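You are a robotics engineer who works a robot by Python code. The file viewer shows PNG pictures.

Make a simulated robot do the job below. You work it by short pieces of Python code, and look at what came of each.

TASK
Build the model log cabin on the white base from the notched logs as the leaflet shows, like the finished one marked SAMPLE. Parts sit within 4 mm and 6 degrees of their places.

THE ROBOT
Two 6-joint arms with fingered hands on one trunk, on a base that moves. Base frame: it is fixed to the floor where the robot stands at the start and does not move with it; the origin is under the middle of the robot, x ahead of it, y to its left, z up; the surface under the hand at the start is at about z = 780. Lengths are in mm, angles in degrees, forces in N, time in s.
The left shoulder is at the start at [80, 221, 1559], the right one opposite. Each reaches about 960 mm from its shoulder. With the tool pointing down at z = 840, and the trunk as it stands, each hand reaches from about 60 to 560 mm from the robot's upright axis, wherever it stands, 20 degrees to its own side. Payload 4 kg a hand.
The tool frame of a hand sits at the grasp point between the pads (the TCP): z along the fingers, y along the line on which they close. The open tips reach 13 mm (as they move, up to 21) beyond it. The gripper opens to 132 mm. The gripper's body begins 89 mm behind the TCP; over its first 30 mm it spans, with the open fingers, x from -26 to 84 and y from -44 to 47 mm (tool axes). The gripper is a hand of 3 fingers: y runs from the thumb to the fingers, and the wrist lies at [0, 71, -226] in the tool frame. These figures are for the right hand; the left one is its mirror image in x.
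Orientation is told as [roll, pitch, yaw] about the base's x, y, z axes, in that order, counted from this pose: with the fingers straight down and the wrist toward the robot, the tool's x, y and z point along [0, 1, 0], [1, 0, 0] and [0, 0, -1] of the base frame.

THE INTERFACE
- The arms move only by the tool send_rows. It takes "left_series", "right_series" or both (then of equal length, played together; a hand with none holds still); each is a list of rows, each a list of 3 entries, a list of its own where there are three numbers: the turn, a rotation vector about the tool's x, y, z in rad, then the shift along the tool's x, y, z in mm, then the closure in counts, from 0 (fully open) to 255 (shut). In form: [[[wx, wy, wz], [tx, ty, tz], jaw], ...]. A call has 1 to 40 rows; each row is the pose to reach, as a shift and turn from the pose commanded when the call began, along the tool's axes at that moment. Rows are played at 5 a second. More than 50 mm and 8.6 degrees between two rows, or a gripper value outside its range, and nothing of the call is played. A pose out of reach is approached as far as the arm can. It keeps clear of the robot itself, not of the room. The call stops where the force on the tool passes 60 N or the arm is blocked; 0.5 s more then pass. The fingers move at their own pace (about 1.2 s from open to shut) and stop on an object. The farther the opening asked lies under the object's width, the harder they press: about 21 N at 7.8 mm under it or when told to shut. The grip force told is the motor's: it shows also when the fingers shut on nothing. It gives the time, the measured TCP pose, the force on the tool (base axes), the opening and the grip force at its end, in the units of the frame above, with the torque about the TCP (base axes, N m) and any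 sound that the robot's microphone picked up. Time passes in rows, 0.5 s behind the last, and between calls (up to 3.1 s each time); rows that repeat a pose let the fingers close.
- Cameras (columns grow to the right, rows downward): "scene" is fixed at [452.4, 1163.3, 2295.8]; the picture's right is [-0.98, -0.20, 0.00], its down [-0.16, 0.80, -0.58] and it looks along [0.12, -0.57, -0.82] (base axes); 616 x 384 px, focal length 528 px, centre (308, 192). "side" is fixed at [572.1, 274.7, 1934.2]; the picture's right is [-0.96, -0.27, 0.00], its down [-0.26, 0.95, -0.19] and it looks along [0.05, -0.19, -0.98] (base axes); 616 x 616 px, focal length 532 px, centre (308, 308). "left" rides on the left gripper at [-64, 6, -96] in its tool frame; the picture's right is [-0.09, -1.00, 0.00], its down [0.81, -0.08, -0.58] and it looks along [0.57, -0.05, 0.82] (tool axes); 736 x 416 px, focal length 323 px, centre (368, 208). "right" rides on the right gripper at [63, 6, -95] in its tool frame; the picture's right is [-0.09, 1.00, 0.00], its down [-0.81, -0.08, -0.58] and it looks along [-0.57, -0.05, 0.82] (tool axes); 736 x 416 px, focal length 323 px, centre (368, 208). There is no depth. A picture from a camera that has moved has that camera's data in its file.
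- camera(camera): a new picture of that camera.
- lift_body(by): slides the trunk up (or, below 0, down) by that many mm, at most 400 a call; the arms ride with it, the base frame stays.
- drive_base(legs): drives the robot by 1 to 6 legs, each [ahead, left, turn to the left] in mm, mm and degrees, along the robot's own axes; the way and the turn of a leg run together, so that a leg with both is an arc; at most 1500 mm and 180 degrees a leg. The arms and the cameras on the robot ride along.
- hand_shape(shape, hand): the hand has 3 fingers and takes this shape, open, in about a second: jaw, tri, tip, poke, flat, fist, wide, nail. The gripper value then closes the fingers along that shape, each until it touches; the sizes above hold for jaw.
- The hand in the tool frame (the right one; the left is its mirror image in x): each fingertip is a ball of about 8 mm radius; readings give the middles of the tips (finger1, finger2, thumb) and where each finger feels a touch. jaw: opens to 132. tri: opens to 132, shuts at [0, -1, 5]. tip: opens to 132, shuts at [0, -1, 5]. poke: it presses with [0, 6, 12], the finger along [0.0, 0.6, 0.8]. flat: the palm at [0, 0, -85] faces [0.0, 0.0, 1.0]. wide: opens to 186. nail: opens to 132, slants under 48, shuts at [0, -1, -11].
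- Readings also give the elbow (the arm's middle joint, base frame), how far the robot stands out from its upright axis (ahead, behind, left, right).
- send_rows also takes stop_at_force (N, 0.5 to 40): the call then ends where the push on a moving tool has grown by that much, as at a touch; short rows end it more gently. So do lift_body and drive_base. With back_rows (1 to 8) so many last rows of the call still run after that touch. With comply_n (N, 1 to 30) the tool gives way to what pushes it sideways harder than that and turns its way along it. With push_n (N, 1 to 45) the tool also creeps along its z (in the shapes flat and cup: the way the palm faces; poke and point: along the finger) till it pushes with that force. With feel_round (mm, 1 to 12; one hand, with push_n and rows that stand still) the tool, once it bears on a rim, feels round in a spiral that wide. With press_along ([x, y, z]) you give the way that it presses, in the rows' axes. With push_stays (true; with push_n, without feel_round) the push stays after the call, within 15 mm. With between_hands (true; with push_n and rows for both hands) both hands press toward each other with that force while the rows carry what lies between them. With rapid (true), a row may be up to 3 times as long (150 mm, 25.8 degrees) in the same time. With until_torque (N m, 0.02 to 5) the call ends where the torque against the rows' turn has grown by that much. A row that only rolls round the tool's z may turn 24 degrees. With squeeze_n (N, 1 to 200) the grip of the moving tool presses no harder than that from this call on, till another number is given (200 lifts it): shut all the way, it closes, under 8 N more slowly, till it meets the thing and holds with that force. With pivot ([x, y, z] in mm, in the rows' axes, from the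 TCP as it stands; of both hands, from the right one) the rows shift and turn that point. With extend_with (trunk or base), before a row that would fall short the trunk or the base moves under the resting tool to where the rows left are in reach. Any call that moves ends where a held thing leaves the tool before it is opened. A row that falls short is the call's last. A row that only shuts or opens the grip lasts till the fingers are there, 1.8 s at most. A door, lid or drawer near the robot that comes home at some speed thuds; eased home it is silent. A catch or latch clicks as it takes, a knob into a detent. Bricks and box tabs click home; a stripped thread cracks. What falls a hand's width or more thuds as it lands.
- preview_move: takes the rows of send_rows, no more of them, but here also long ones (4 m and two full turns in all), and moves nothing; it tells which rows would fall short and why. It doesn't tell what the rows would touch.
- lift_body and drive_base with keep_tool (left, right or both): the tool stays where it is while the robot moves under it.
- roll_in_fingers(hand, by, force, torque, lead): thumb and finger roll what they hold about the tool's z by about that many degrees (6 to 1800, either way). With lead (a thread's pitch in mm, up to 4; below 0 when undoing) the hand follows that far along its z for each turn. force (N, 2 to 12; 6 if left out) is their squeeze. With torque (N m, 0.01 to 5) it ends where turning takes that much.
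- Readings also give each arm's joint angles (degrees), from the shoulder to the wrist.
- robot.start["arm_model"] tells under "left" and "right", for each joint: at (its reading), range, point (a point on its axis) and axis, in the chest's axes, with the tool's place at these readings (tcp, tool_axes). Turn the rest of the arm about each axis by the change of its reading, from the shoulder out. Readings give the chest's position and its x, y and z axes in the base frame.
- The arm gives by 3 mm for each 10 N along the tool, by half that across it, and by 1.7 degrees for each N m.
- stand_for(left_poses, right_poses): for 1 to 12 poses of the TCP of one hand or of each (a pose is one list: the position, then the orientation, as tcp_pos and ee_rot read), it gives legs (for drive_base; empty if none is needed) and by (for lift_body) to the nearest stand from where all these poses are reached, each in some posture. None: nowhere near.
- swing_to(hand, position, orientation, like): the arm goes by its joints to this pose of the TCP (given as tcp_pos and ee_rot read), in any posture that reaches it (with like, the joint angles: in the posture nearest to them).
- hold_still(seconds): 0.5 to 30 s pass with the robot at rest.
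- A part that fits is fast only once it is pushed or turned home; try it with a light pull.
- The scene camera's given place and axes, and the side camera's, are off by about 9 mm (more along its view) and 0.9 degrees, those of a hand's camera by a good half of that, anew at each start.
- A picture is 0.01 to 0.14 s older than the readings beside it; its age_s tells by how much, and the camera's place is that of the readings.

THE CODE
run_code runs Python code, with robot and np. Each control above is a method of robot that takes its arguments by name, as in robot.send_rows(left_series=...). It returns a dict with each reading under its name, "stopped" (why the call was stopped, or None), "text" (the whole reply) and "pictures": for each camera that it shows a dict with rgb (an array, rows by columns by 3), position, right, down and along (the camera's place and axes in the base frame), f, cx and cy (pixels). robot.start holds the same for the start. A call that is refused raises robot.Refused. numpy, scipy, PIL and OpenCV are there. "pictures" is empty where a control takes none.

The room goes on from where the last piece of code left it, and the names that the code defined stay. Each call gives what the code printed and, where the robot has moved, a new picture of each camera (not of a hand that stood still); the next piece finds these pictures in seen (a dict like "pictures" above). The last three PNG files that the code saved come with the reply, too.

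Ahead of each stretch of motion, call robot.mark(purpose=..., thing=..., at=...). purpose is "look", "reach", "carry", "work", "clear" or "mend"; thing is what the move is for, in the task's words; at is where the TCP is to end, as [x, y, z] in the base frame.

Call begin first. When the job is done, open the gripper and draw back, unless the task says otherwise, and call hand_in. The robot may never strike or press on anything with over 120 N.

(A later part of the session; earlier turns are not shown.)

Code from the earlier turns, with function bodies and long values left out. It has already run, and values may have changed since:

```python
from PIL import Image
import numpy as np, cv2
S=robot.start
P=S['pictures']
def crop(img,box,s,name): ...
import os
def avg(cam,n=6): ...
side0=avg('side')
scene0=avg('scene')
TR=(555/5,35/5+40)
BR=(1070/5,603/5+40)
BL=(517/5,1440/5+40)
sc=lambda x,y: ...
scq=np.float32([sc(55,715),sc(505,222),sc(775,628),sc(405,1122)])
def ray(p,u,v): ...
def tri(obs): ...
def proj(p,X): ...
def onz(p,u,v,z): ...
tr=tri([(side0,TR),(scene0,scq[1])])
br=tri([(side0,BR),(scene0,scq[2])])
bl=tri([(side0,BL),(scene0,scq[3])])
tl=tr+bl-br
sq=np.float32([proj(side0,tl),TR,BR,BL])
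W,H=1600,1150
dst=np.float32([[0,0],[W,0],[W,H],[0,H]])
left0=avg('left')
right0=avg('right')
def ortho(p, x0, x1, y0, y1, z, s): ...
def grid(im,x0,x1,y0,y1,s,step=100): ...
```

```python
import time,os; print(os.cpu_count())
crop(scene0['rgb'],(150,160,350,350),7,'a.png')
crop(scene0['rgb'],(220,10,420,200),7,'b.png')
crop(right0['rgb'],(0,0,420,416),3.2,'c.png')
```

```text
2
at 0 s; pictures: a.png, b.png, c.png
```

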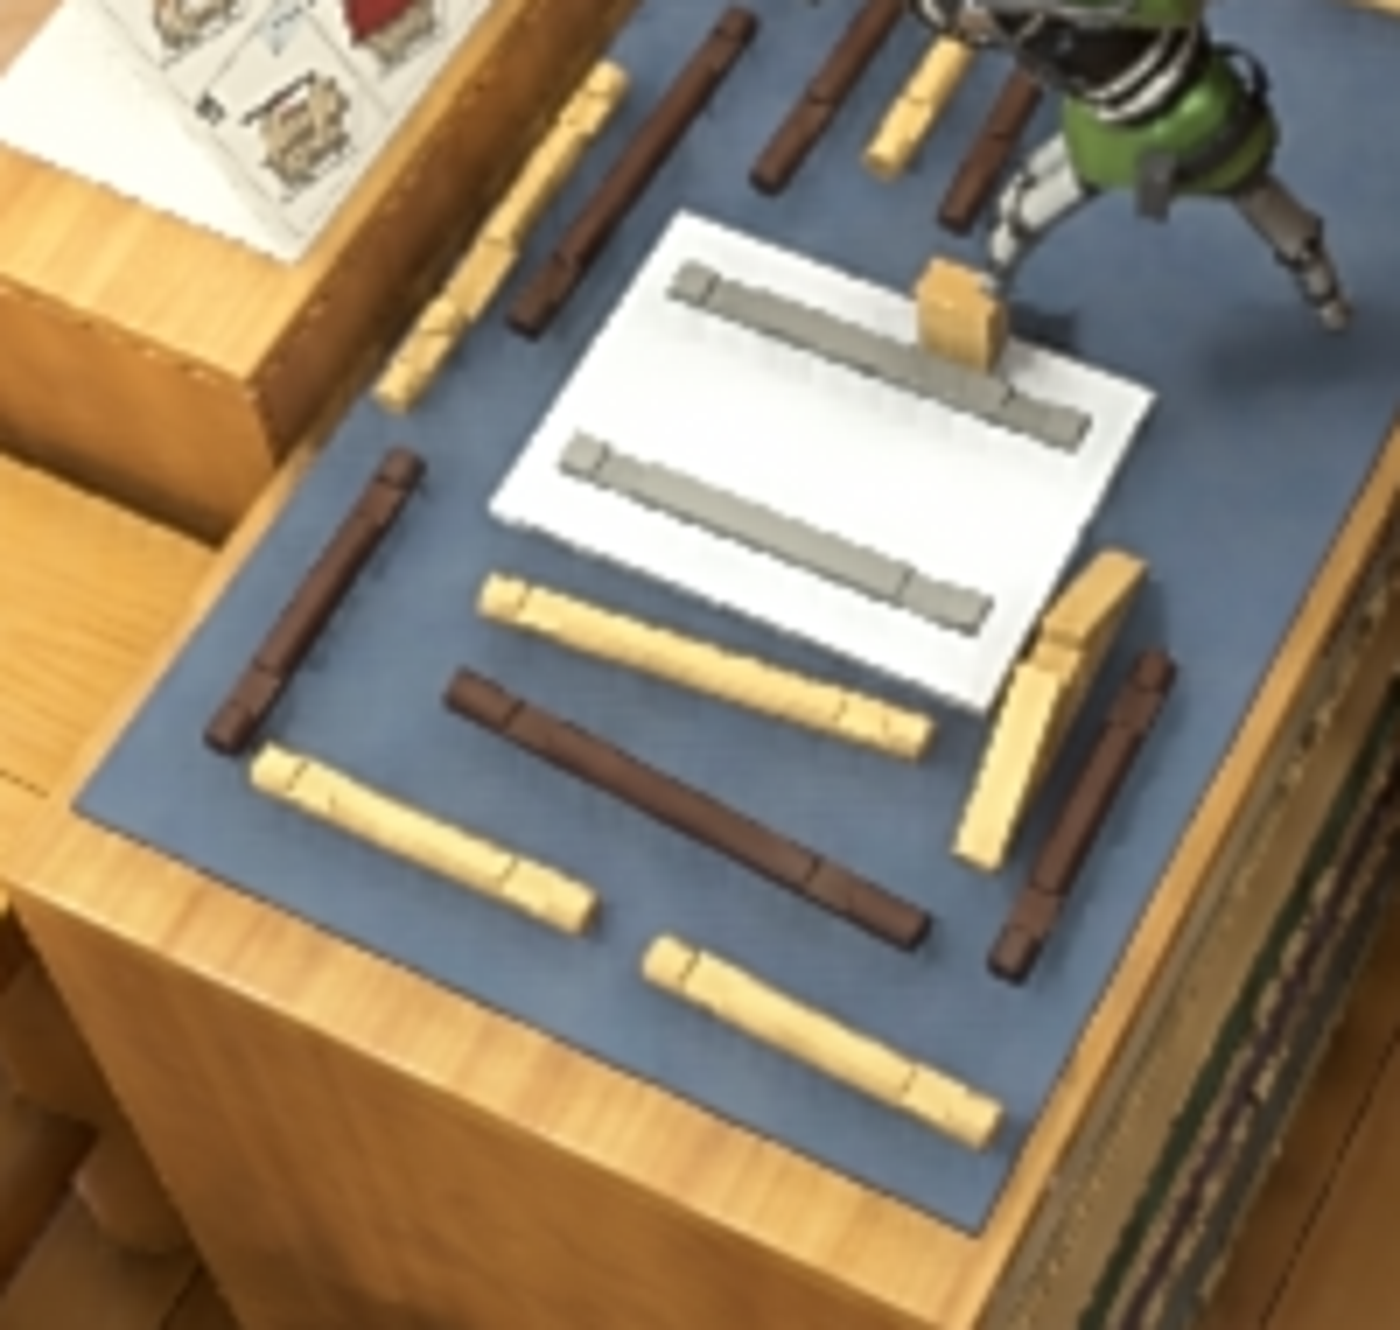

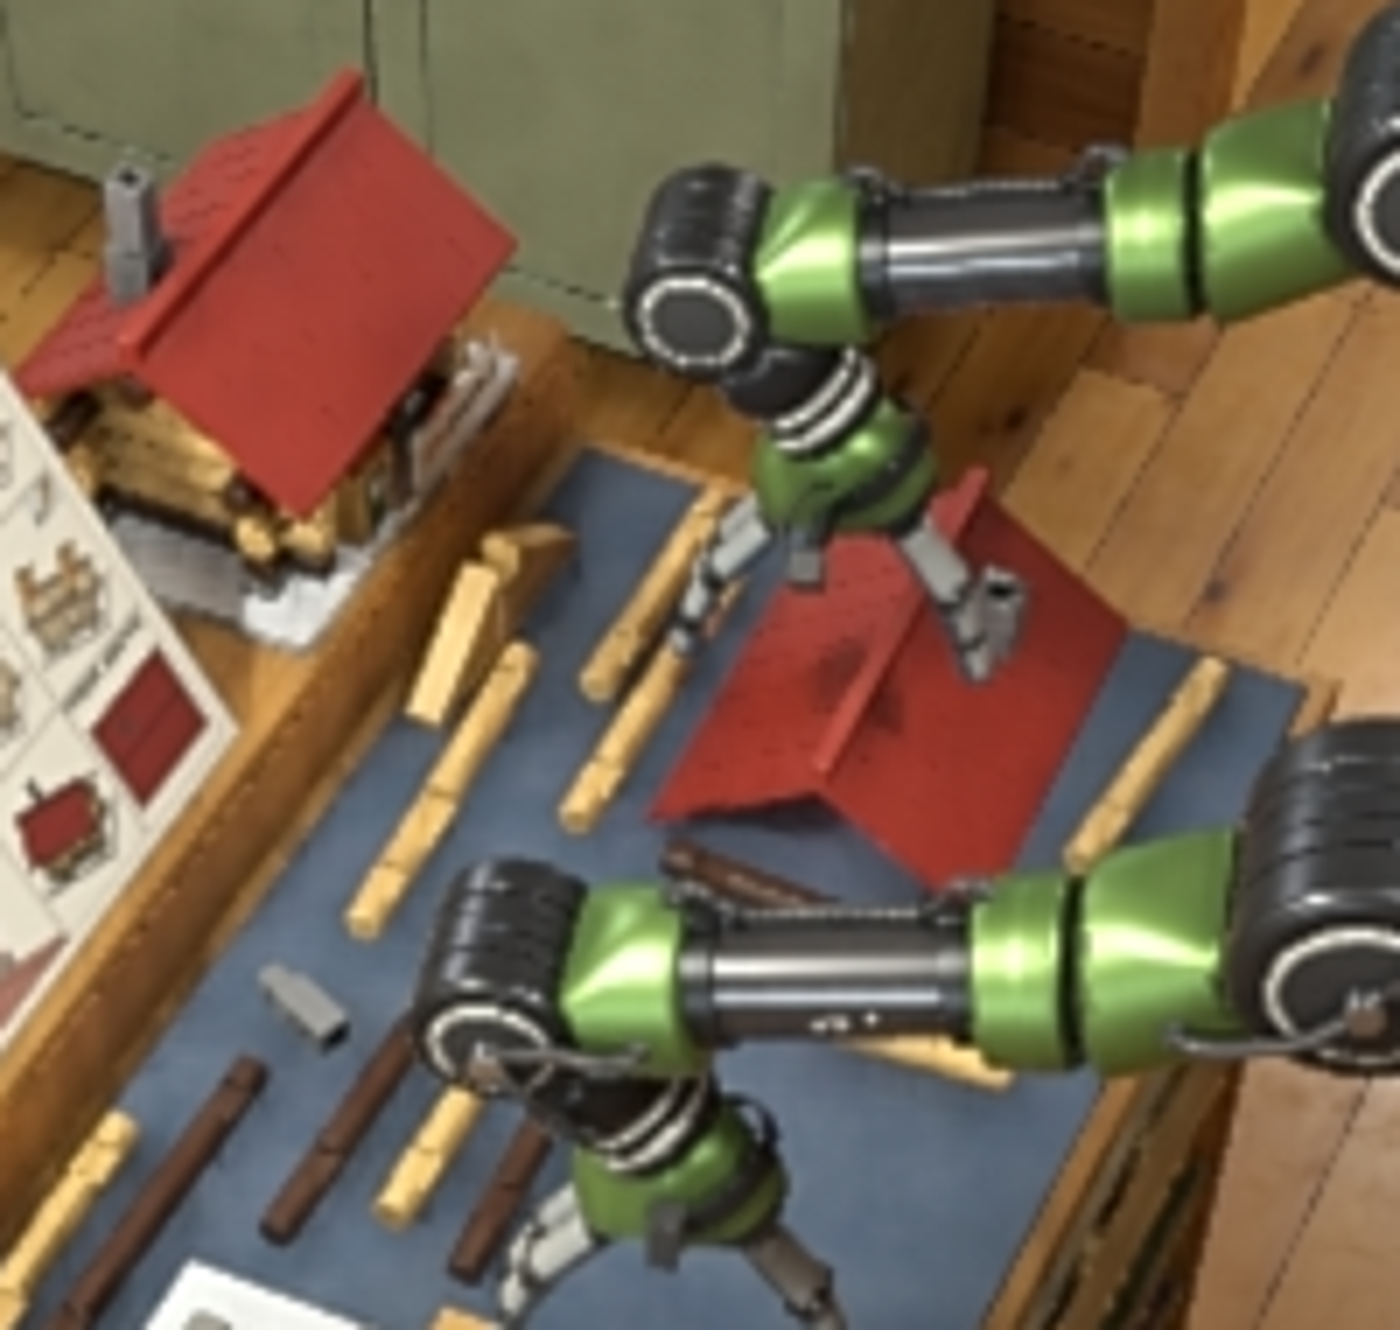

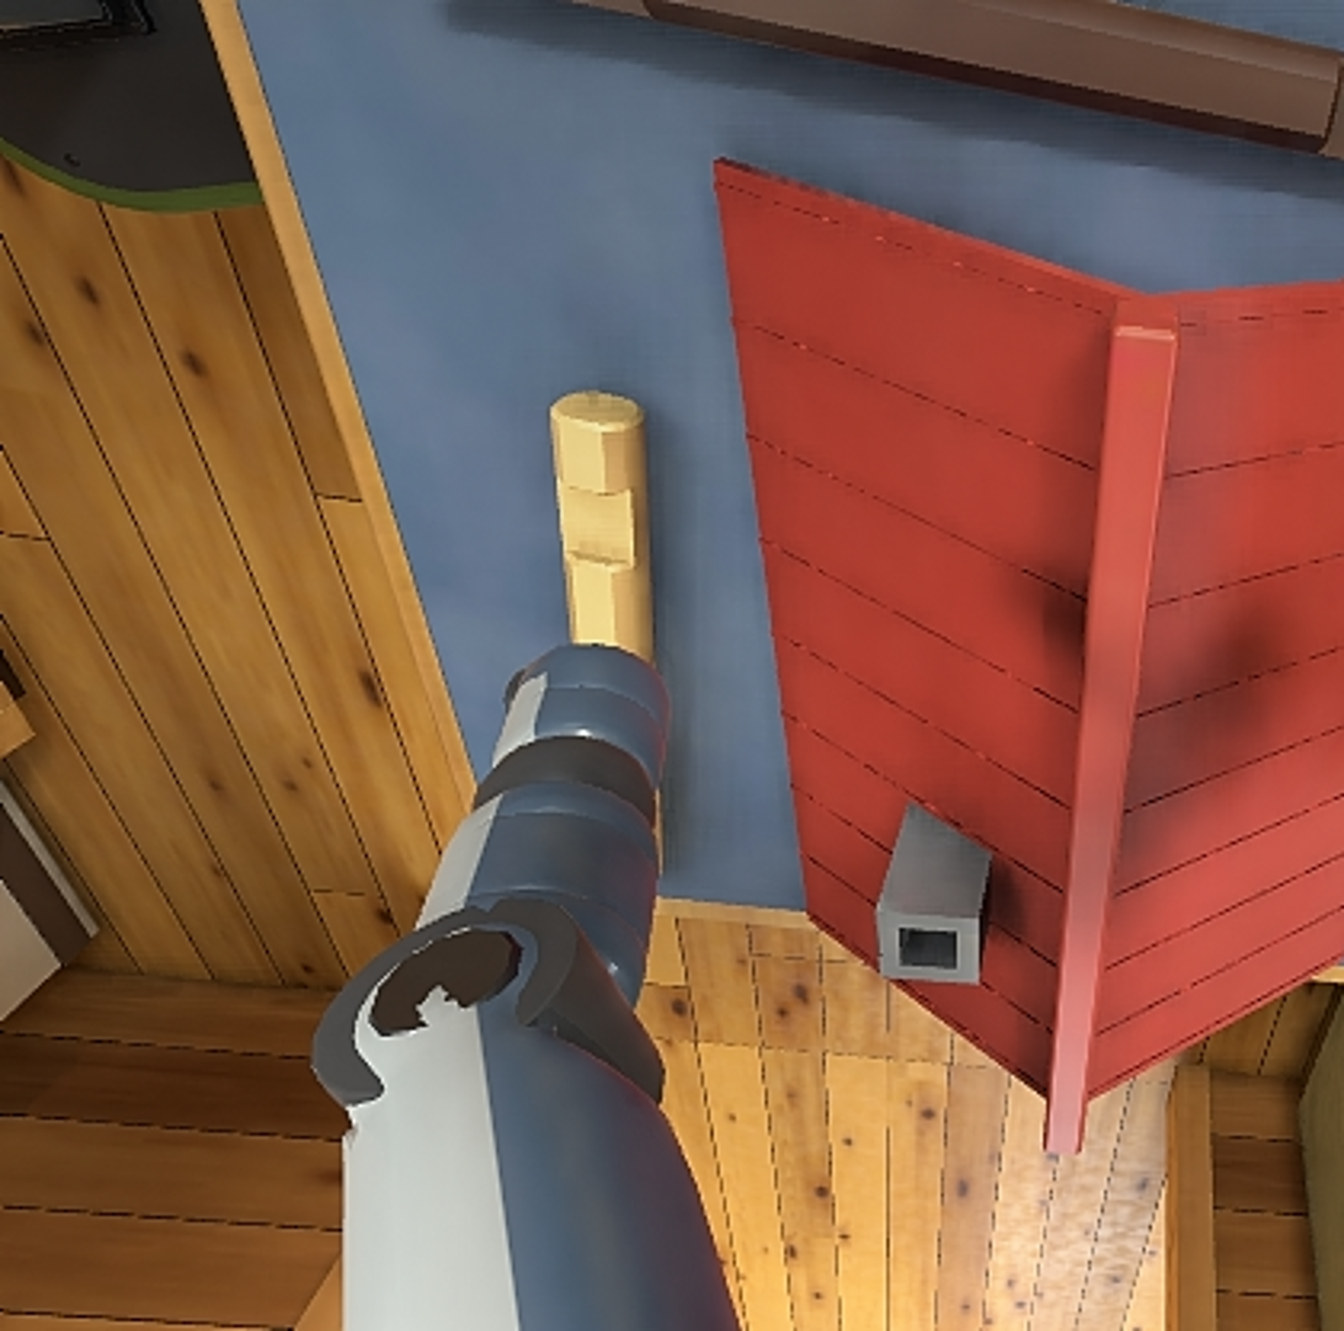

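```python
from scipy.spatial.transform import Rotation as Rot
from scipy.optimize import least_squares
cams0={'side':side0,'scene':scene0,'left':left0,'right':right0}
sb=lambda x,y:('side',40+x/4,290+y/4); scc=lambda x,y:('side',190+x/4,40+y/4)
ca=lambda x,y:('scene',150+x/7,160+y/7); cb=lambda x,y:('scene',220+x/7,10+y/7)
la=lambda x,y:('left',x/3.4,y/3.4); rb=lambda x,y:('right',300+x/3.2,y/3.2); rc=lambda x,y:('right',x/3.2,y/3.2)
pts={'pA':[sb(635,58),ca(682,209)],'pB':[sb(444,369),ca(487,513)],'pC':[sb(875,618),ca(985,712),la(1015,829)],'pD':[ca(1157,396),la(1224,102)],
'mNL':[sb(829,1116),ca(980,1238)],'mFL':[sb(71,635),ca(72,806)],'mNR':[scc(1178,438),cb(1304,688)],'mFR':[scc(494,76),cb(587,446)],
'rNL':[scc(817,716),rc(714,163)],'rFL':[scc(507,561),cb(648,821),rb(606,268)],'rNR':[scc(1012,349),cb(1130,628),rc(808,915)],
'sock':[scc(886,350),rc(929,947)],'ribL':[scc(678,577),rc(1145,334),cb(820,768)],'ribR':[rc(1063,1152),cb(978,470)],
's1':[sb(886,512),la(972,682),ca(993,602)],'s2':[sb(867,546),la(954,748),ca(977,632)],
's3':[la(1079,235),ca(1092,418)],'s4':[la(1055,336),ca(1076,447)],
'g1':[sb(836,758),ca(952,852)],'g2':[sb(869,778),ca(994,868)],'g3':[sb(999,458),la(1168,532),ca(1112,550)],'g4':[sb(1030,477),la(1250,551),ca(1147,563)],
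'h1':[scc(283,412),cb(405,712),rb(1175,416)],'h2':[scc(313,432),cb(437,725),rb(1101,405)],
'door1':[la(677,149),ca(987,312)],'door2':[la(399,57),ca(918,290)],
'lTR':[('side',)+TR,('scene',)+tuple(scq[1])],'lBR':[('side',)+BR,('scene',)+tuple(scq[2])],'lBL':[('side',)+BL,('scene',)+tuple(scq[3])]}
def adj(p,d):
    R=np.array([p['right'],p['down'],p['along']]).T
    U,_,Vt=np.linalg.svd(R);R=U@Vt
    R2=R@Rot.from_rotvec(np.radians(d[3:6])).as_matrix()
    q=dict(p);q['position']=np.array(p['position'])+R@d[:3];q['right'],q['down'],q['along']=R2.T;return q
names=list(pts);cn=list(cams0)
X0=np.array([tri([(cams0[c],(u,v)) for c,u,v in pts[n]]) for n in names])
def res(x):
    D=x[:24].reshape(4,6);X=x[24:].reshape(-1,3);C={c:adj(cams0[c],D[i]) for i,c in enumerate(cn)};r=[]
    for n,Xi in zip(names,X):
        for c,u,v in pts[n]: r+=list((proj(C[c],Xi)-[u,v])/0.5)
    for i,c in enumerate(cn):
        s=1 if i<2 else 0.55
        r+=list(D[i,:3]/(np.array([5,5,9])*s))+list(D[i,3:]/(0.55*s))
    for n in ['mNL','mFL','mNR','mFR']: r.append((X[names.index(n),2]-X[names.index('mNL'),2])/0.5)
    for n in ['pA','pB','pD']: r.append((X[names.index(n),2]-X[names.index('pC'),2])/0.5)
    r.append((X[names.index('mNL'),2]-780)/5)
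    return np.array(r)
o=least_squares(res,np.r_[np.zeros(24),X0.ravel()],loss='soft_l1')
D0=o.x[:24].reshape(4,6);print(D0.round(2));XP=dict(zip(names,o.x[24:].reshape(-1,3)))
C0={c:adj(cams0[c],D0[i]) for i,c in enumerate(cn)}
for n in names: print(n,XP[n].round(1),[ (proj(C0[c],XP[n])-[u,v]).round(1).tolist() for c,u,v in pts[n]])
```

```text
[[-0.54 -1.24  4.29 -0.46 -0.01 -0.31]
 [-0.59 -3.42 -8.3   0.6   0.65  0.13]
 [ 0.69 -1.88  6.42  0.18  0.1   0.06]
 [-0.03 -0.75 -7.71 -0.05  0.21  0.06]]
pA [861.  124.8 794.9] [[0.1, -0.2], [-0.1, 0.5]]
pB [906.2 312.6 794.8] [[-0.1, 0.2], [0.2, -0.6]]
pC [650.5 372.8 794.8] [[-0.4, 0.3], [0.1, -0.1], [0.1, -0.2]]
pD [605.8 185.2 794.8] [[-0.2, -0.4], [0.0, 0.0]]
mNL [602.4 612.1 782. ] [[0.0, 0.2], [-0.1, -0.3]]
mFL [1051.8  496.   782.1] [[0.3, -0.1], [-0.5, 0.2]]
mNR [ 339.8 -407.4  782. ] [[-0.2, 0.0], [0.4, -0.1]]
mFR [ 785.7 -524.5  782. ] [[-0.1, -0.1], [0.2, 0.2]]
rNL [ 499.1 -184.7  786.6] [[0.4, -0.3], [0.1, -0.1]]
rFL [ 693.4 -225.3  787.5] [[-0.1, -0.2], [-0.3, -0.2], [-0.1, -0.1]]
rNR [ 444.9 -433.5  784.6] [[0.1, 0.4], [0.1, -0.1], [0.1, 0.1]]
sock [ 519.5 -369.5  857.9] [[0.1, 0.1], [0.0, 0.0]]
ribL [ 596.3 -207.6  865.7] [[-0.5, -0.4], [-0.1, -0.0], [0.1, 0.2]]
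ribR [ 544.5 -451.4  870.6] [[0.0, 0.0], [0.1, 0.1]]
s1 [658.9 319.  801.1] [[0.3, 0.2], [-0.1, -0.0], [-0.1, -0.0]]
s2 [663.6 337.9 804.4] [[0.1, 0.0], [0.1, -0.0], [-0.5, -0.1]]
s3 [632.3 210.1 801.8] [[-0.0, -0.0], [0.1, 0.0]]
s4 [636.8 229.4 804.4] [[-0.0, -0.0], [0.0, 0.0]]
g1 [649.6 444.4 792.8] [[-0.2, -0.0], [0.4, 0.0]]
g2 [630.2 449.  793.8] [[-0.1, -0.0], [0.1, 0.0]]
g3 [611.8 276.3 794. ] [[-0.3, -0.0], [0.2, -0.0], [-0.5, -0.1]]
g4 [592.1 280.4 792.5] [[0.4, -0.3], [-0.1, 0.1], [0.1, 0.3]]
h1 [ 841.9 -275.   790.8] [[-0.1, 0.6], [0.1, 0.3], [0.0, 0.2]]
h2 [ 822.1 -270.2  790.4] [[0.0, -0.3], [0.1, 0.1], [0.0, -0.1]]
door1 [685.7 192.9 850.9] [[-0.1, -0.0], [0.5, 0.3]]
door2 [723.4 184.7 849.6] [[0.0, 0.0], [-0.1, -0.1]]
lTR [1058.5 -214.5 1123.9] [[0.1, 0.1], [-0.2, -0.2]]
lBR [ 909.2 -174.4  864. ] [[0.2, 0.1], [-0.4, -0.1]]
lBL [1015.6  232.9  860.2] [[-0.1, -0.0], [0.1, 0.1]]
at 0 s; pictures: none, as the robot has not moved
```

```python
crop(scene0['rgb'],(280,150,540,384),5,'a.png')
crop(side0['rgb'],(340,220,616,500),4.5,'b.png')
crop(side0['rgb'],(140,0,320,150),8,'c.png')
```

```text
at 0 s; pictures: a.png, b.png, c.png
```

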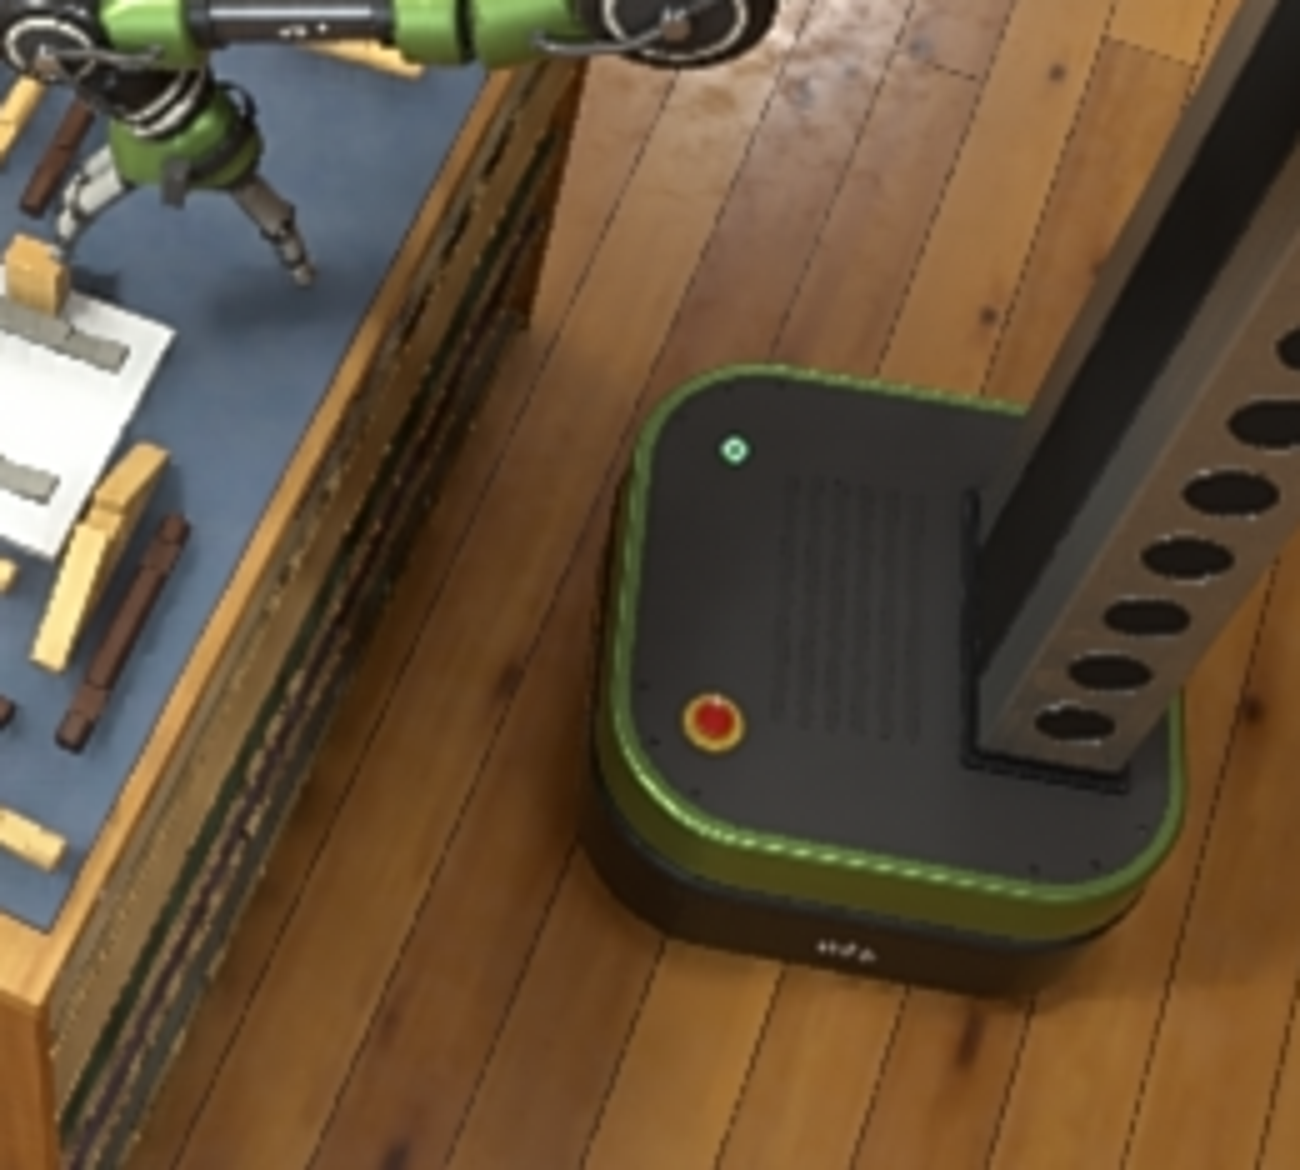

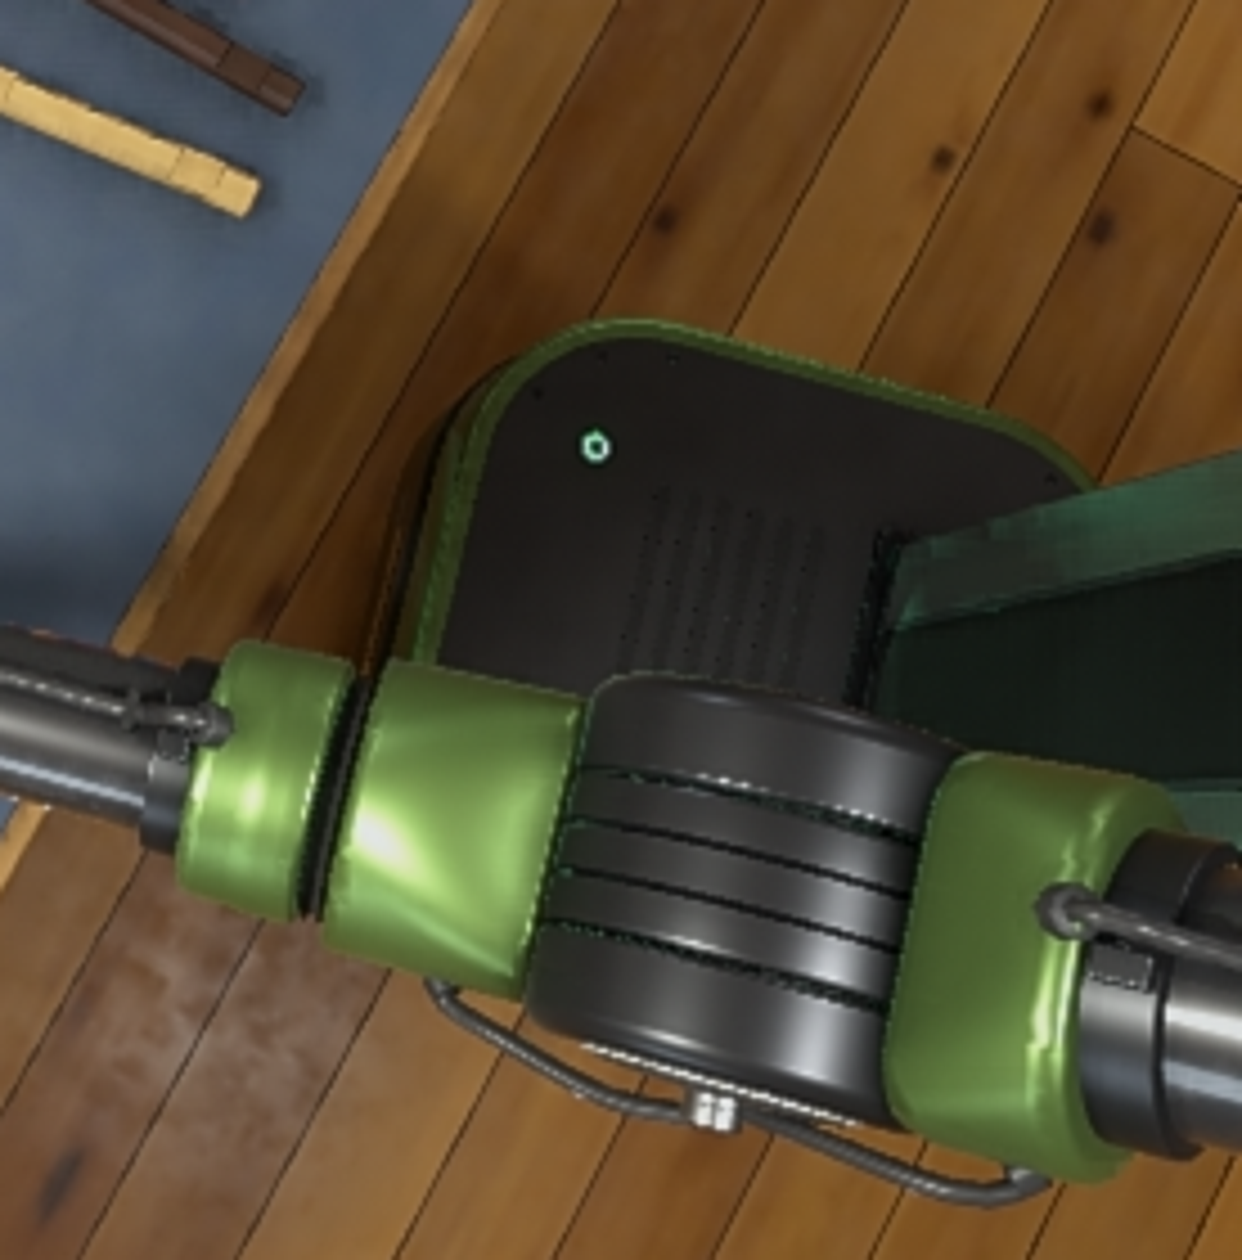

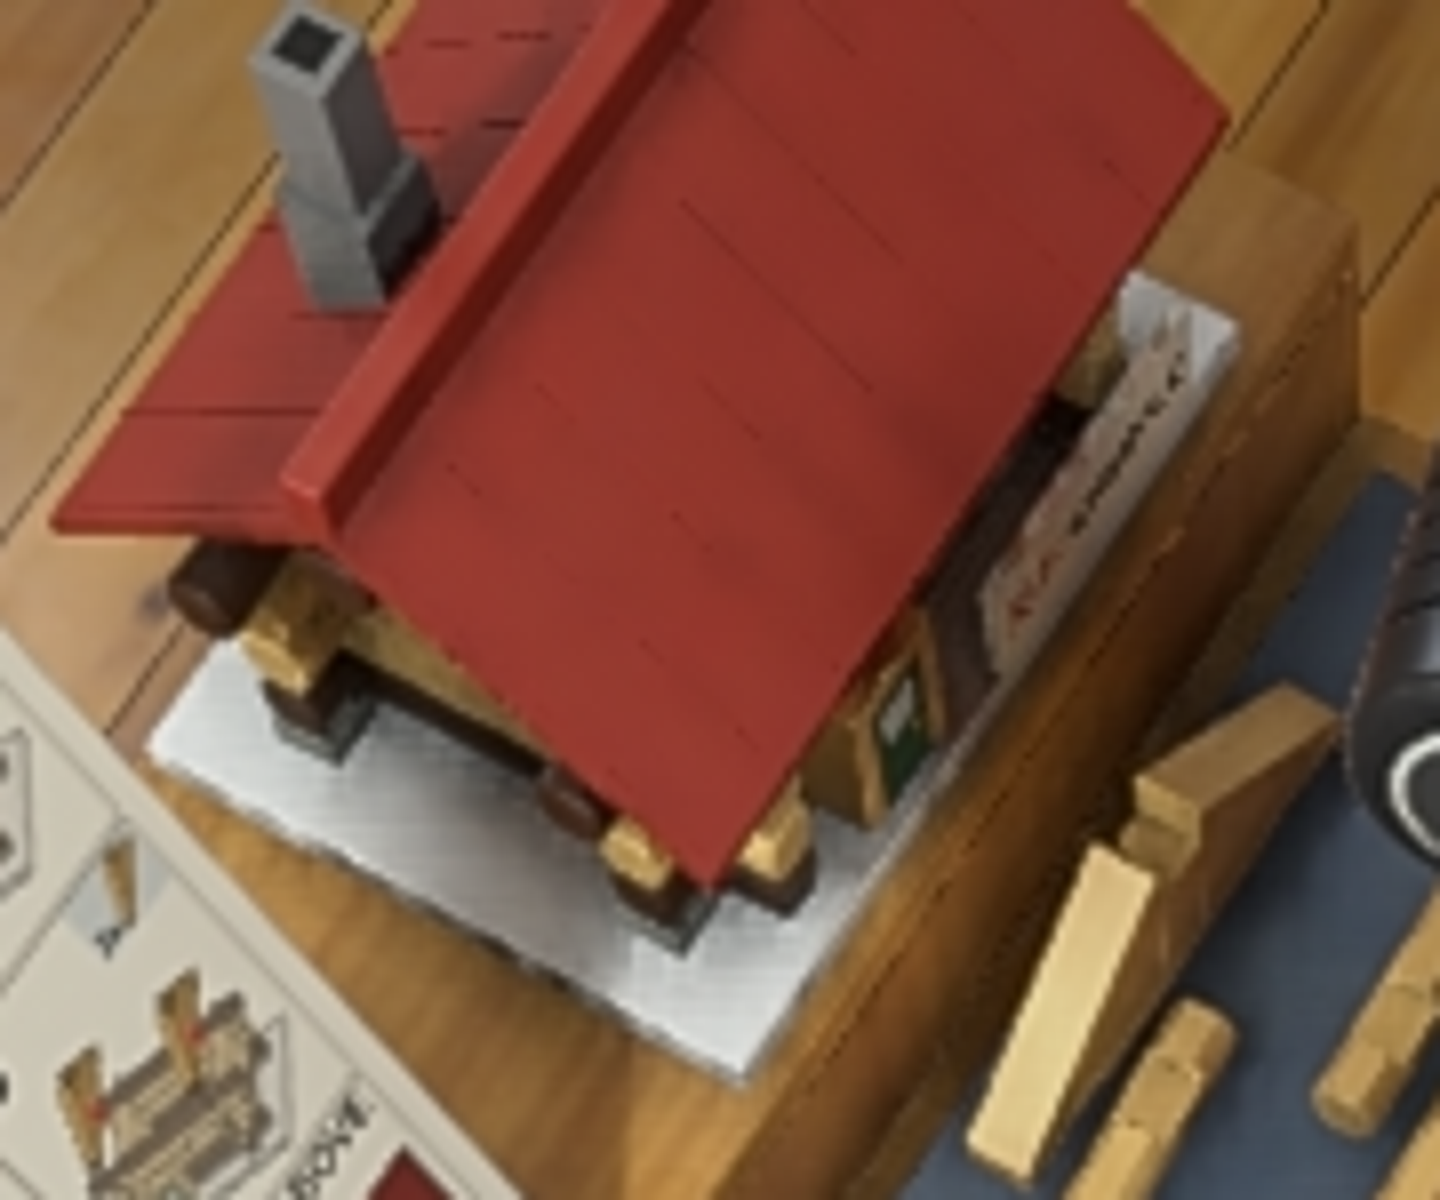

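```python
S_,C_=C0['side'],C0['scene']
led=tri([(S_,(340+595/4.5,220+447/4.5)),(C_,(280+735/5,150+450/5))]);print('led',led)
TH=np.radians(-14.45);U=np.array([np.cos(TH),np.sin(TH),0]);V=np.array([-np.sin(TH),np.cos(TH),0]);Z=np.array([0,0,1.])
uv=lambda X:np.array([X@U,X@V,X[2]]).round(1)
for q in [(415,650),(470,410),(620,320),(800,355),(1085,480)]: print(onz(S_,340+q[0]/4.5,220+q[1]/4.5,led[2]).round())
for q in [(360,670),(420,470)]: print('bumper',onz(S_,340+q[0]/4.5,220+q[1]/4.5,60).round())
print('cab floor',[uv(onz(C_,280+a/5,150+b/5,0)) for a,b in [(528,328),(330,680),(120,1150)]])
print('top edge',[uv(onz(C_,280+a/5,150+b/5,781)) for a,b in [(45,1003),(515,75)]])
for n in ['mNL','mFL','mNR','mFR','lTR','lBR','lBL']: print(n,uv(XP[n]))
print('sample',uv(tri([(S_,(140+305/8,40/8)),(C_,(220+130/7,10+178/7))])),uv(tri([(S_,(140+710/8,888/8)),(C_,(220+297/7,10+517/7))])),uv(tri([(S_,(140+1228/8,120/8)),(C_,(220+517/7,10+242/7))])),uv(tri([(S_,(140+745/8,1080/8)),(C_,(220+300/7,10+648/7))])),uv(tri([(S_,(140+305/8,490/8)),(C_,(220+133/7,10+345/7))])))
lib='''
import numpy as np
from scipy.spatial.transform import Rotation as Rot
R0=np.array([[0,1,0],[1,0,0],[0,0,-1.]]).T
def rpy2R(e): return Rot.from_euler('xyz',e,degrees=True).as_matrix()@R0
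def R2rpy(R): return Rot.from_matrix(R@R0.T).as_euler('xyz',degrees=True)
def Rz(a): return Rot.from_euler('z',a,degrees=True).as_matrix()
def Rv(v): return Rot.from_rotvec(v).as_matrix()
def wrap(a): return (a+180)%360-180
L1=np.hypot(265.3,267.7);L2=np.hypot(323.15,118.15)
WT=np.array([0,70.8,-225.6]); AX=np.array([0,-0.6428,0.766])  # wrist point, flange direction in tool
def ik(hand,p,R,stand):
    """stand=(x,y,heading,chest z); gives j1,j2,j4,j5,j6,j7 (left-arm signs), elbow, extension"""
    x,y,h,cz=stand;Rb=Rz(h)
    p=Rb.T@(np.array(p)-[x,y,cz])-[3,0,-4];R=Rb.T@R
    sh=np.array([74.3,220.8 if hand=='left' else -220.8,0.4]);w=p+R@WT-sh
    a=np.arctan2(w[1],w[0]);r=np.hypot(w[0],w[1]);d=np.hypot(r,w[2]);ext=d/(L1+L2)
    d=min(d,L1+L2-0.01);b=np.arctan2(w[2],r)
    p1=b-np.arccos(np.clip((L1**2+d*d-L2**2)/(2*L1*d),-1,1));p2=b+np.arccos(np.clip((L2**2+d*d-L1**2)/(2*L2*d),-1,1))
    er=np.array([np.cos(a),np.sin(a),0]);et=np.array([-np.sin(a),np.cos(a),0]);ez=np.array([0,0,1.])
    f=er*np.cos(p2)+ez*np.sin(p2);up=np.cross(f,et)
    j2=38.75+np.degrees(p1)+45.25;j4=37.3+np.degrees(p2-p1)-(45.25-20.08)
    # forearm roll axis is 6.3 deg above the elbow-wrist line
    p3=p2+np.radians(6.3);f=er*np.cos(p3)+ez*np.sin(p3);up=np.cross(f,et)
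    ax=R@AX;j6=-np.degrees(np.arccos(np.clip(f@ax,-1,1)))
    j5=np.degrees(np.arctan2(ax@et,-ax@up));n=np.cross(f,ax);n/=np.linalg.norm(n)
    tx=R[:,0];j7=np.degrees(np.arctan2(np.cross(n,tx)@ax,n@tx))
    el=sh+L1*(er*np.cos(p1)+ez*np.sin(p1))
    return dict(j=np.array([np.degrees(a),j2,j4,j5,j6,j7]),ext=ext,elbow=Rb@(el+[3,0,-4])+[x,y,cz],wrist=Rb@(w+sh+[3,0,-4])+[x,y,cz])
def margin(k):
    j=k['j'];return min(107-abs(j[0]),124-j[1],j[1]+66,147-j[2],164-abs(j[3]),115-abs(j[4]),172-abs(j[5]),(0.995-k['ext'])*400)
'''
open('lib.py','w').write(lib);exec(lib)
print(ik('left',S['left_tcp_pos'],rpy2R(S['left_ee_rot']),(0,0,0,1557.3)))
# check the elbow-wrist geometry
print(np.degrees(np.arctan2(-385.4+267.7,662.7-339.4)),np.degrees(np.arctan2(-0.2366,0.9716)))
```

```text
led [ 142.6946611  -138.95978342  252.35785512]
[233.  36. 252.]
[ 235. -140.  252.]
[ 147. -234.  252.]
[  17. -244.  252.]
[-195. -211.  252.]
bumper [232.  36.  60.]
bumper [ 223. -130.   60.]
cab floor [array([ 416.6, -312.3,    0. ]), array([445.8, 148.6,   0. ]), array([435.7, 632.7,   0. ])]
top edge [array([414.2, 781.8, 781. ]), array([413. ,   7.4, 781. ])]
mNL [430.6 743.1 782. ]
mFL [894.7 742.7 782.1]
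mNR [ 430.7 -309.7  782. ]
mFR [ 891.7 -311.8  782. ]
lTR [1078.6   56.4 1123.9]
lBR [924.  58. 864.]
lBL [925.4 479.  860.2]
sample [1058.9 -100.8 1070.3] [918.4 -15.5 958.7] [ 915.9 -268.2  958.5] [922.  -13.3 863.7] [1015.5  -20.3 1036.4]
{'j': array([ 5.79135040e-02,  4.05704266e+01,  3.39524377e+01,  4.09751750e-02,
       -1.14694338e+02,  6.14802503e-02]), 'ext': np.float64(0.981959475639701), 'elbow': array([ 351.00615046,  221.07665716, 1294.60108711]), 'wrist': array([ 670.9,  221.4, 1167.9])}
-20.00444785072097 -13.686052911369206
at 0 s; pictures: none, as the robot has not moved
```

```python
lib=lib.replace('[3,0,-4]','[6.5,0,-4]');open('lib.py','w').write(lib);exec(lib)
ends={'DS1':(sb(369,308),sb(194,600)),'DS2':(sb(1033,580),sb(868,888)),'DM1':(scc(102,833),sb(480,178)),'DM2':(scc(519,608),scc(866,810)),
'DL1':(sb(398,553),sb(802,843)),'DL2':(scc(358,652),scc(110,1030)),'DL3':(scc(498,692),scc(284,1088)),
'LS1':(sb(227,620),sb(514,800)),'LS2':(sb(562,842),sb(850,1040)),'LS3':(scc(386,755),scc(220,1021)),'LS4':(scc(538,774),scc(826,897)),'LS5':(scc(1094,414),scc(920,655)),
'LL1':(sb(433,461),sb(820,650)),'LW2':(scc(406,346),scc(217,680))}
rough={}
for n,(a,b) in ends.items():
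    A=onz(S_,a[1],a[2],793);B=onz(S_,b[1],b[2],793);d=B-A;rough[n]=((A+B)/2,np.degrees(np.arctan2(d[1],d[0]))%180,np.linalg.norm(d))
for n,(A,B) in {'LW1':(onz(S_,184,263.5,793),onz(S_,*sb(358,250)[1:],793)),'LL2':(onz(S_,*scc(434,567)[1:],793),onz(C0['right'],*rb(505,880)[1:],793)),'LS6':(onz(S_,*scc(470,403)[1:],793),onz(C0['right'],*rb(545,977)[1:],793)),
 'G1':((XP['g1']+XP['g2'])/2,(XP['g3']+XP['g4'])/2),'G2':((XP['h1']+XP['h2'])/2,onz(S_,*scc(456,192)[1:],792)),'ROOF':(XP['ribL'],XP['ribR']),'CH':(onz(S_,*scc(124,724)[1:],793),onz(S_,*scc(185,808)[1:],793))}.items():
    d=B-A;rough[n]=((A+B)/2,np.degrees(np.arctan2(d[1],d[0]))%180,np.linalg.norm(d))
for n,(c,a,l) in rough.items(): print(n,c.round(),uv(c),round(a,1),round(l))
CC=(XP['pA']+XP['pB']+XP['pC']+XP['pD'])/4;d=XP['pA']+XP['pB']-XP['pC']-XP['pD'];CA=np.degrees(np.arctan2(d[1],d[0]));print(CC,uv(CC),CA)
```

```text
DS1 [974. 376. 793.] [849.3 607.6 793. ] 77.5 172
DS2 [596. 416. 793.] [473.2 551.3 793. ] 77.2 173
DM1 [893. 102. 793.] [839.5 321.7 793. ] 75.5 224
DM2 [ 569. -166.  793.] [593.  -18.9 793. ] 164.1 226
DL1 [776. 449. 793.] [639.6 628.2 793. ] 161.9 258
DL2 [793. -24. 793.] [773.7 174.6 793. ] 74.5 255
DL3 [701. -21. 793.] [684.4 154.7 793. ] 78.6 254
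LS1 [887. 487. 793.] [737.3 692.9 793. ] 165.6 177
LS2 [687. 547. 793.] [528.7 700.9 793. ] 163.4 176
LS3 [749.  -8. 793.] [726.7 179.5 793. ] 75.4 176
LS4 [556. -93. 793.] [561.4  48.5 793. ] 171.8 174
LS5 [ 422. -317.  793.] [ 488.1 -201.8  793. ] 70.0 181
LL1 [785. 377. 793.] [665.7 561.1 793. ] 170.8 227
LW2 [ 808. -222.  793.] [837.4 -13.3 793. ] 78.7 230
LW1 [946. 156. 793.] [877.6 386.8 793. ] 77.1 225
LL2 [ 707. -318.  793.] [ 763.7 -131.5  793. ] 77.3 226
LS6 [ 720. -396.  793.] [ 796.1 -204.   793. ] 77.2 176
G1 [621. 363. 793.] [510.8 506.  793.3] 77.3 173
G2 [ 808. -355.  791.] [ 871.3 -142.3  791.3] 73.9 172
ROOF [ 570. -330.  868.] [ 634.6 -176.8  868.1] 78.0 249
CH [849. -51. 793.] [834.9 162.1 793. ] 141.7 60
[755.89243264 248.84567806 794.81132419] [669.9 429.6 794.8] -13.273882052852866
at 0 s; pictures: none, as the robot has not moved
```

```python
def cab(a,b,z): return np.array([CC[0],CC[1],0])+Rz(CA)@np.array([a,b,z])
def stand(u,v,cz,h=-14.45): p=u*U+v*V;return (p[0],p[1],h,cz)
def best(hand,st,pick,place,sym=True):
    (p1,a1),(p2,a2)=pick,place;out=(-99,None,None)
    for k1 in (-2,-1,0,1):
        y1=a1-90+180*k1
        for k2 in (-2,-1,0,1):
            if not sym and (k1-k2)%2: continue
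            y2=a2-90+180*k2
            if abs(y1-y2)>200: continue
            top=max(p1[2],p2[2])+60;m=99;prev=None
            way=[(p1,y1)]+[(np.r_[(p1*(1-t)+p2*t)[:2],top],y1*(1-t)+y2*t) for t in np.linspace(0,1,6)]+[(p2,y2)]
            for p,y in way:
                k=ik(hand,p,Rz(y)@R0,st);m=min(m,margin(k))
                if prev is not None and abs(k['j'][5]-prev)>150:m=-50
                prev=k['j'][5]
                if m<0:break
            m2=min(m,8)-abs(y1-y2)*0.01
            if m>=0 and m2>out[0]:out=(m2,round(wrap(y1)),round(y2-y1))
    return out
jobs=[]
for n,(c,a,l) in rough.items():
    if n=='CH':continue
    p=np.r_[c[:2],797 if n[0] in 'DL' else 850]
    if n[1]=='S': jobs+=[(n+'f',(p,a),(cab(84,0,840),CA+90)),(n+'n',(p,a),(cab(-84,0,840),CA+90))]
    elif n[0]=='G': jobs+=[(n+'f',(p,a),(cab(84,0,930),CA+90)),(n+'n',(p,a),(cab(-84,0,930),CA+90))]
    elif n=='ROOF': jobs+=[(n,(p,a),(cab(0,0,960),CA))]
    else: jobs+=[(n,(p,a),(cab(0,0,850),CA))]
t=time.time()
for cz in (1400,):
  print('cz',cz);vs=list(range(40,561,65));print(' '*6+''.join(f'{v:^22}' for v in vs))
  for n,pk,pl in jobs:
    s=f'{n:6}'
    for v in vs:
        c=''
        for h in ('left','right'):
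            b=best(h,stand(122,v,cz),pk,pl);c+=(f'{h[0].upper()}{b[1]}{b[2]:+}' if b[1] is not None else '').ljust(10)
        s+=c+'| '
    print(s)
print(time.time()-t)
```

```text
cz 1400
                40                   105                   170                   235                   300                   365                   430                   495                   560          
DS1f                      |                     |                     |                     |                     |                     |                     | L168-1              | L168-1              | 
DS1n                      |                     |                     |                     |                     |                     |                     | L168-1              | L168-1              | 
DS2f  L167+0              | L167+0              |                     |           R167+0    |           R167+0    | L167+0    R167+0    | L167+0    R167+0    | L167+0    R167+0    | L167+0    R167+0    | 
DS2n  L167+0              | L167+0              |                     |           R167+0    |           R167+0    | L167+0    R167+0    | L167+0    R167+0    | L167+0    R167+0    | L167+0    R167+0    | 
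DM1                       |                     |                     | L165+91             |                     |                     |                     |                     |                     | 
DM2                       |                     | L74+3     R-106+3   | L74+3               | L74+3               |                     |                     |                     |                     | 
DL1   L-108+5             | L-108+5             | L-108+5             | L-108+5             |                     |           R-108+5   | L72+5     R-108+5   | L72+5     R-108+5   | L72+5     R-108+5   | 
DL2   L164+92             | L164+92             | L164+92             | L164+92             |                     |                     |                     |           R164+92   |           R164+92   | 
DL3   L169+88             | L169+88             | L169+88             | L169+88             |                     |                     |           R169+88   |           R169+88   |           R169+88   | 
LS1f                      |                     |                     |                     | L-104-89            | L-104-89            | L-104-89            | L-104-89            | L-104-89            | 
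LS1n                      |                     |                     |                     | L-104-89            | L-104-89            | L-104-89            | L-104-89            | L-104-89            | 
LS2f                      |                     |                     |                     | L-107-87            | L-107-87            | L-107-87            |                     |                     | 
LS2n                      |                     |                     |                     | L-107-87            | L-107-87            | L-107-87            |                     |                     | 
LS3f                      |                     |                     |           R165+1    | L165+1    R165+1    | L165+1              |                     |                     |                     | 
LS3n                      |           R165+1    |           R165+1    |           R165+1    | L165+1    R165+1    | L165+1              |                     |                     |                     | 
LS4f  L82+85              | L82+85              |                     |           R82+85    |           R82+85    |           R82+85    |           R82+85    |           R82+85    |           R82+85    | 
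LS4n  L82+85              | L82+85              |                     |           R82+85    |           R82+85    |           R82+85    |           R82+85    |           R82+85    |           R82+85    | 
LS5f                      |                     |                     |                     |                     |                     |                     |                     |                     | 
LS5n                      |                     |                     |                     |                     |                     |                     |                     |                     | 
LL1   L-99-4              | L-99-4              | L-99-4              | L-99-4              | L81-4               | L81-4     R-99-4    | L81-4     R-99-4    | L81-4     R-99-4    | L81-4     R-99-4    | 
LW2                       |                     |                     |                     |           R169+88   |           R169+88   |           R169+88   |                     |                     | 
LW1                       |                     |                     | L167+90             |                     |                     |                     |                     |                     | 
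LL2                       |                     |           R167+89   |           R167+89   |           R167+89   |           R167+89   |           R167+89   |                     |                     | 
LS6f                      |                     |                     |                     |                     |                     |                     |                     |                     | 
LS6n                      |                     |                     |                     |                     |                     |                     |                     |                     | 
G1f   L167-1              | L167-1              |                     |           R167-1    |           R167-1    | L167-1    R167-1    | L167-1    R167-1    | L167-1    R167-1    | L167-1    R167-1    | 
G1n   L167-1              | L167-1              |           R167-1    |           R167-1    |           R167-1    | L167-1    R167-1    | L167-1    R167-1    | L167-1    R167-1    | L167-1    R167-1    | 
G2f                       |                     |                     |                     |                     |                     |                     |                     |                     | 
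G2n                       |                     |                     |                     |                     |                     |                     |                     |                     | 
ROOF  L168+89             |           R168+89   |           R168+89   |           R168+89   |           R168+89   |           R168+89   |           R168+89   |           R168+89   |                     | 
4.542424201965332
at 0 s; pictures: none, as the robot has not moved
```

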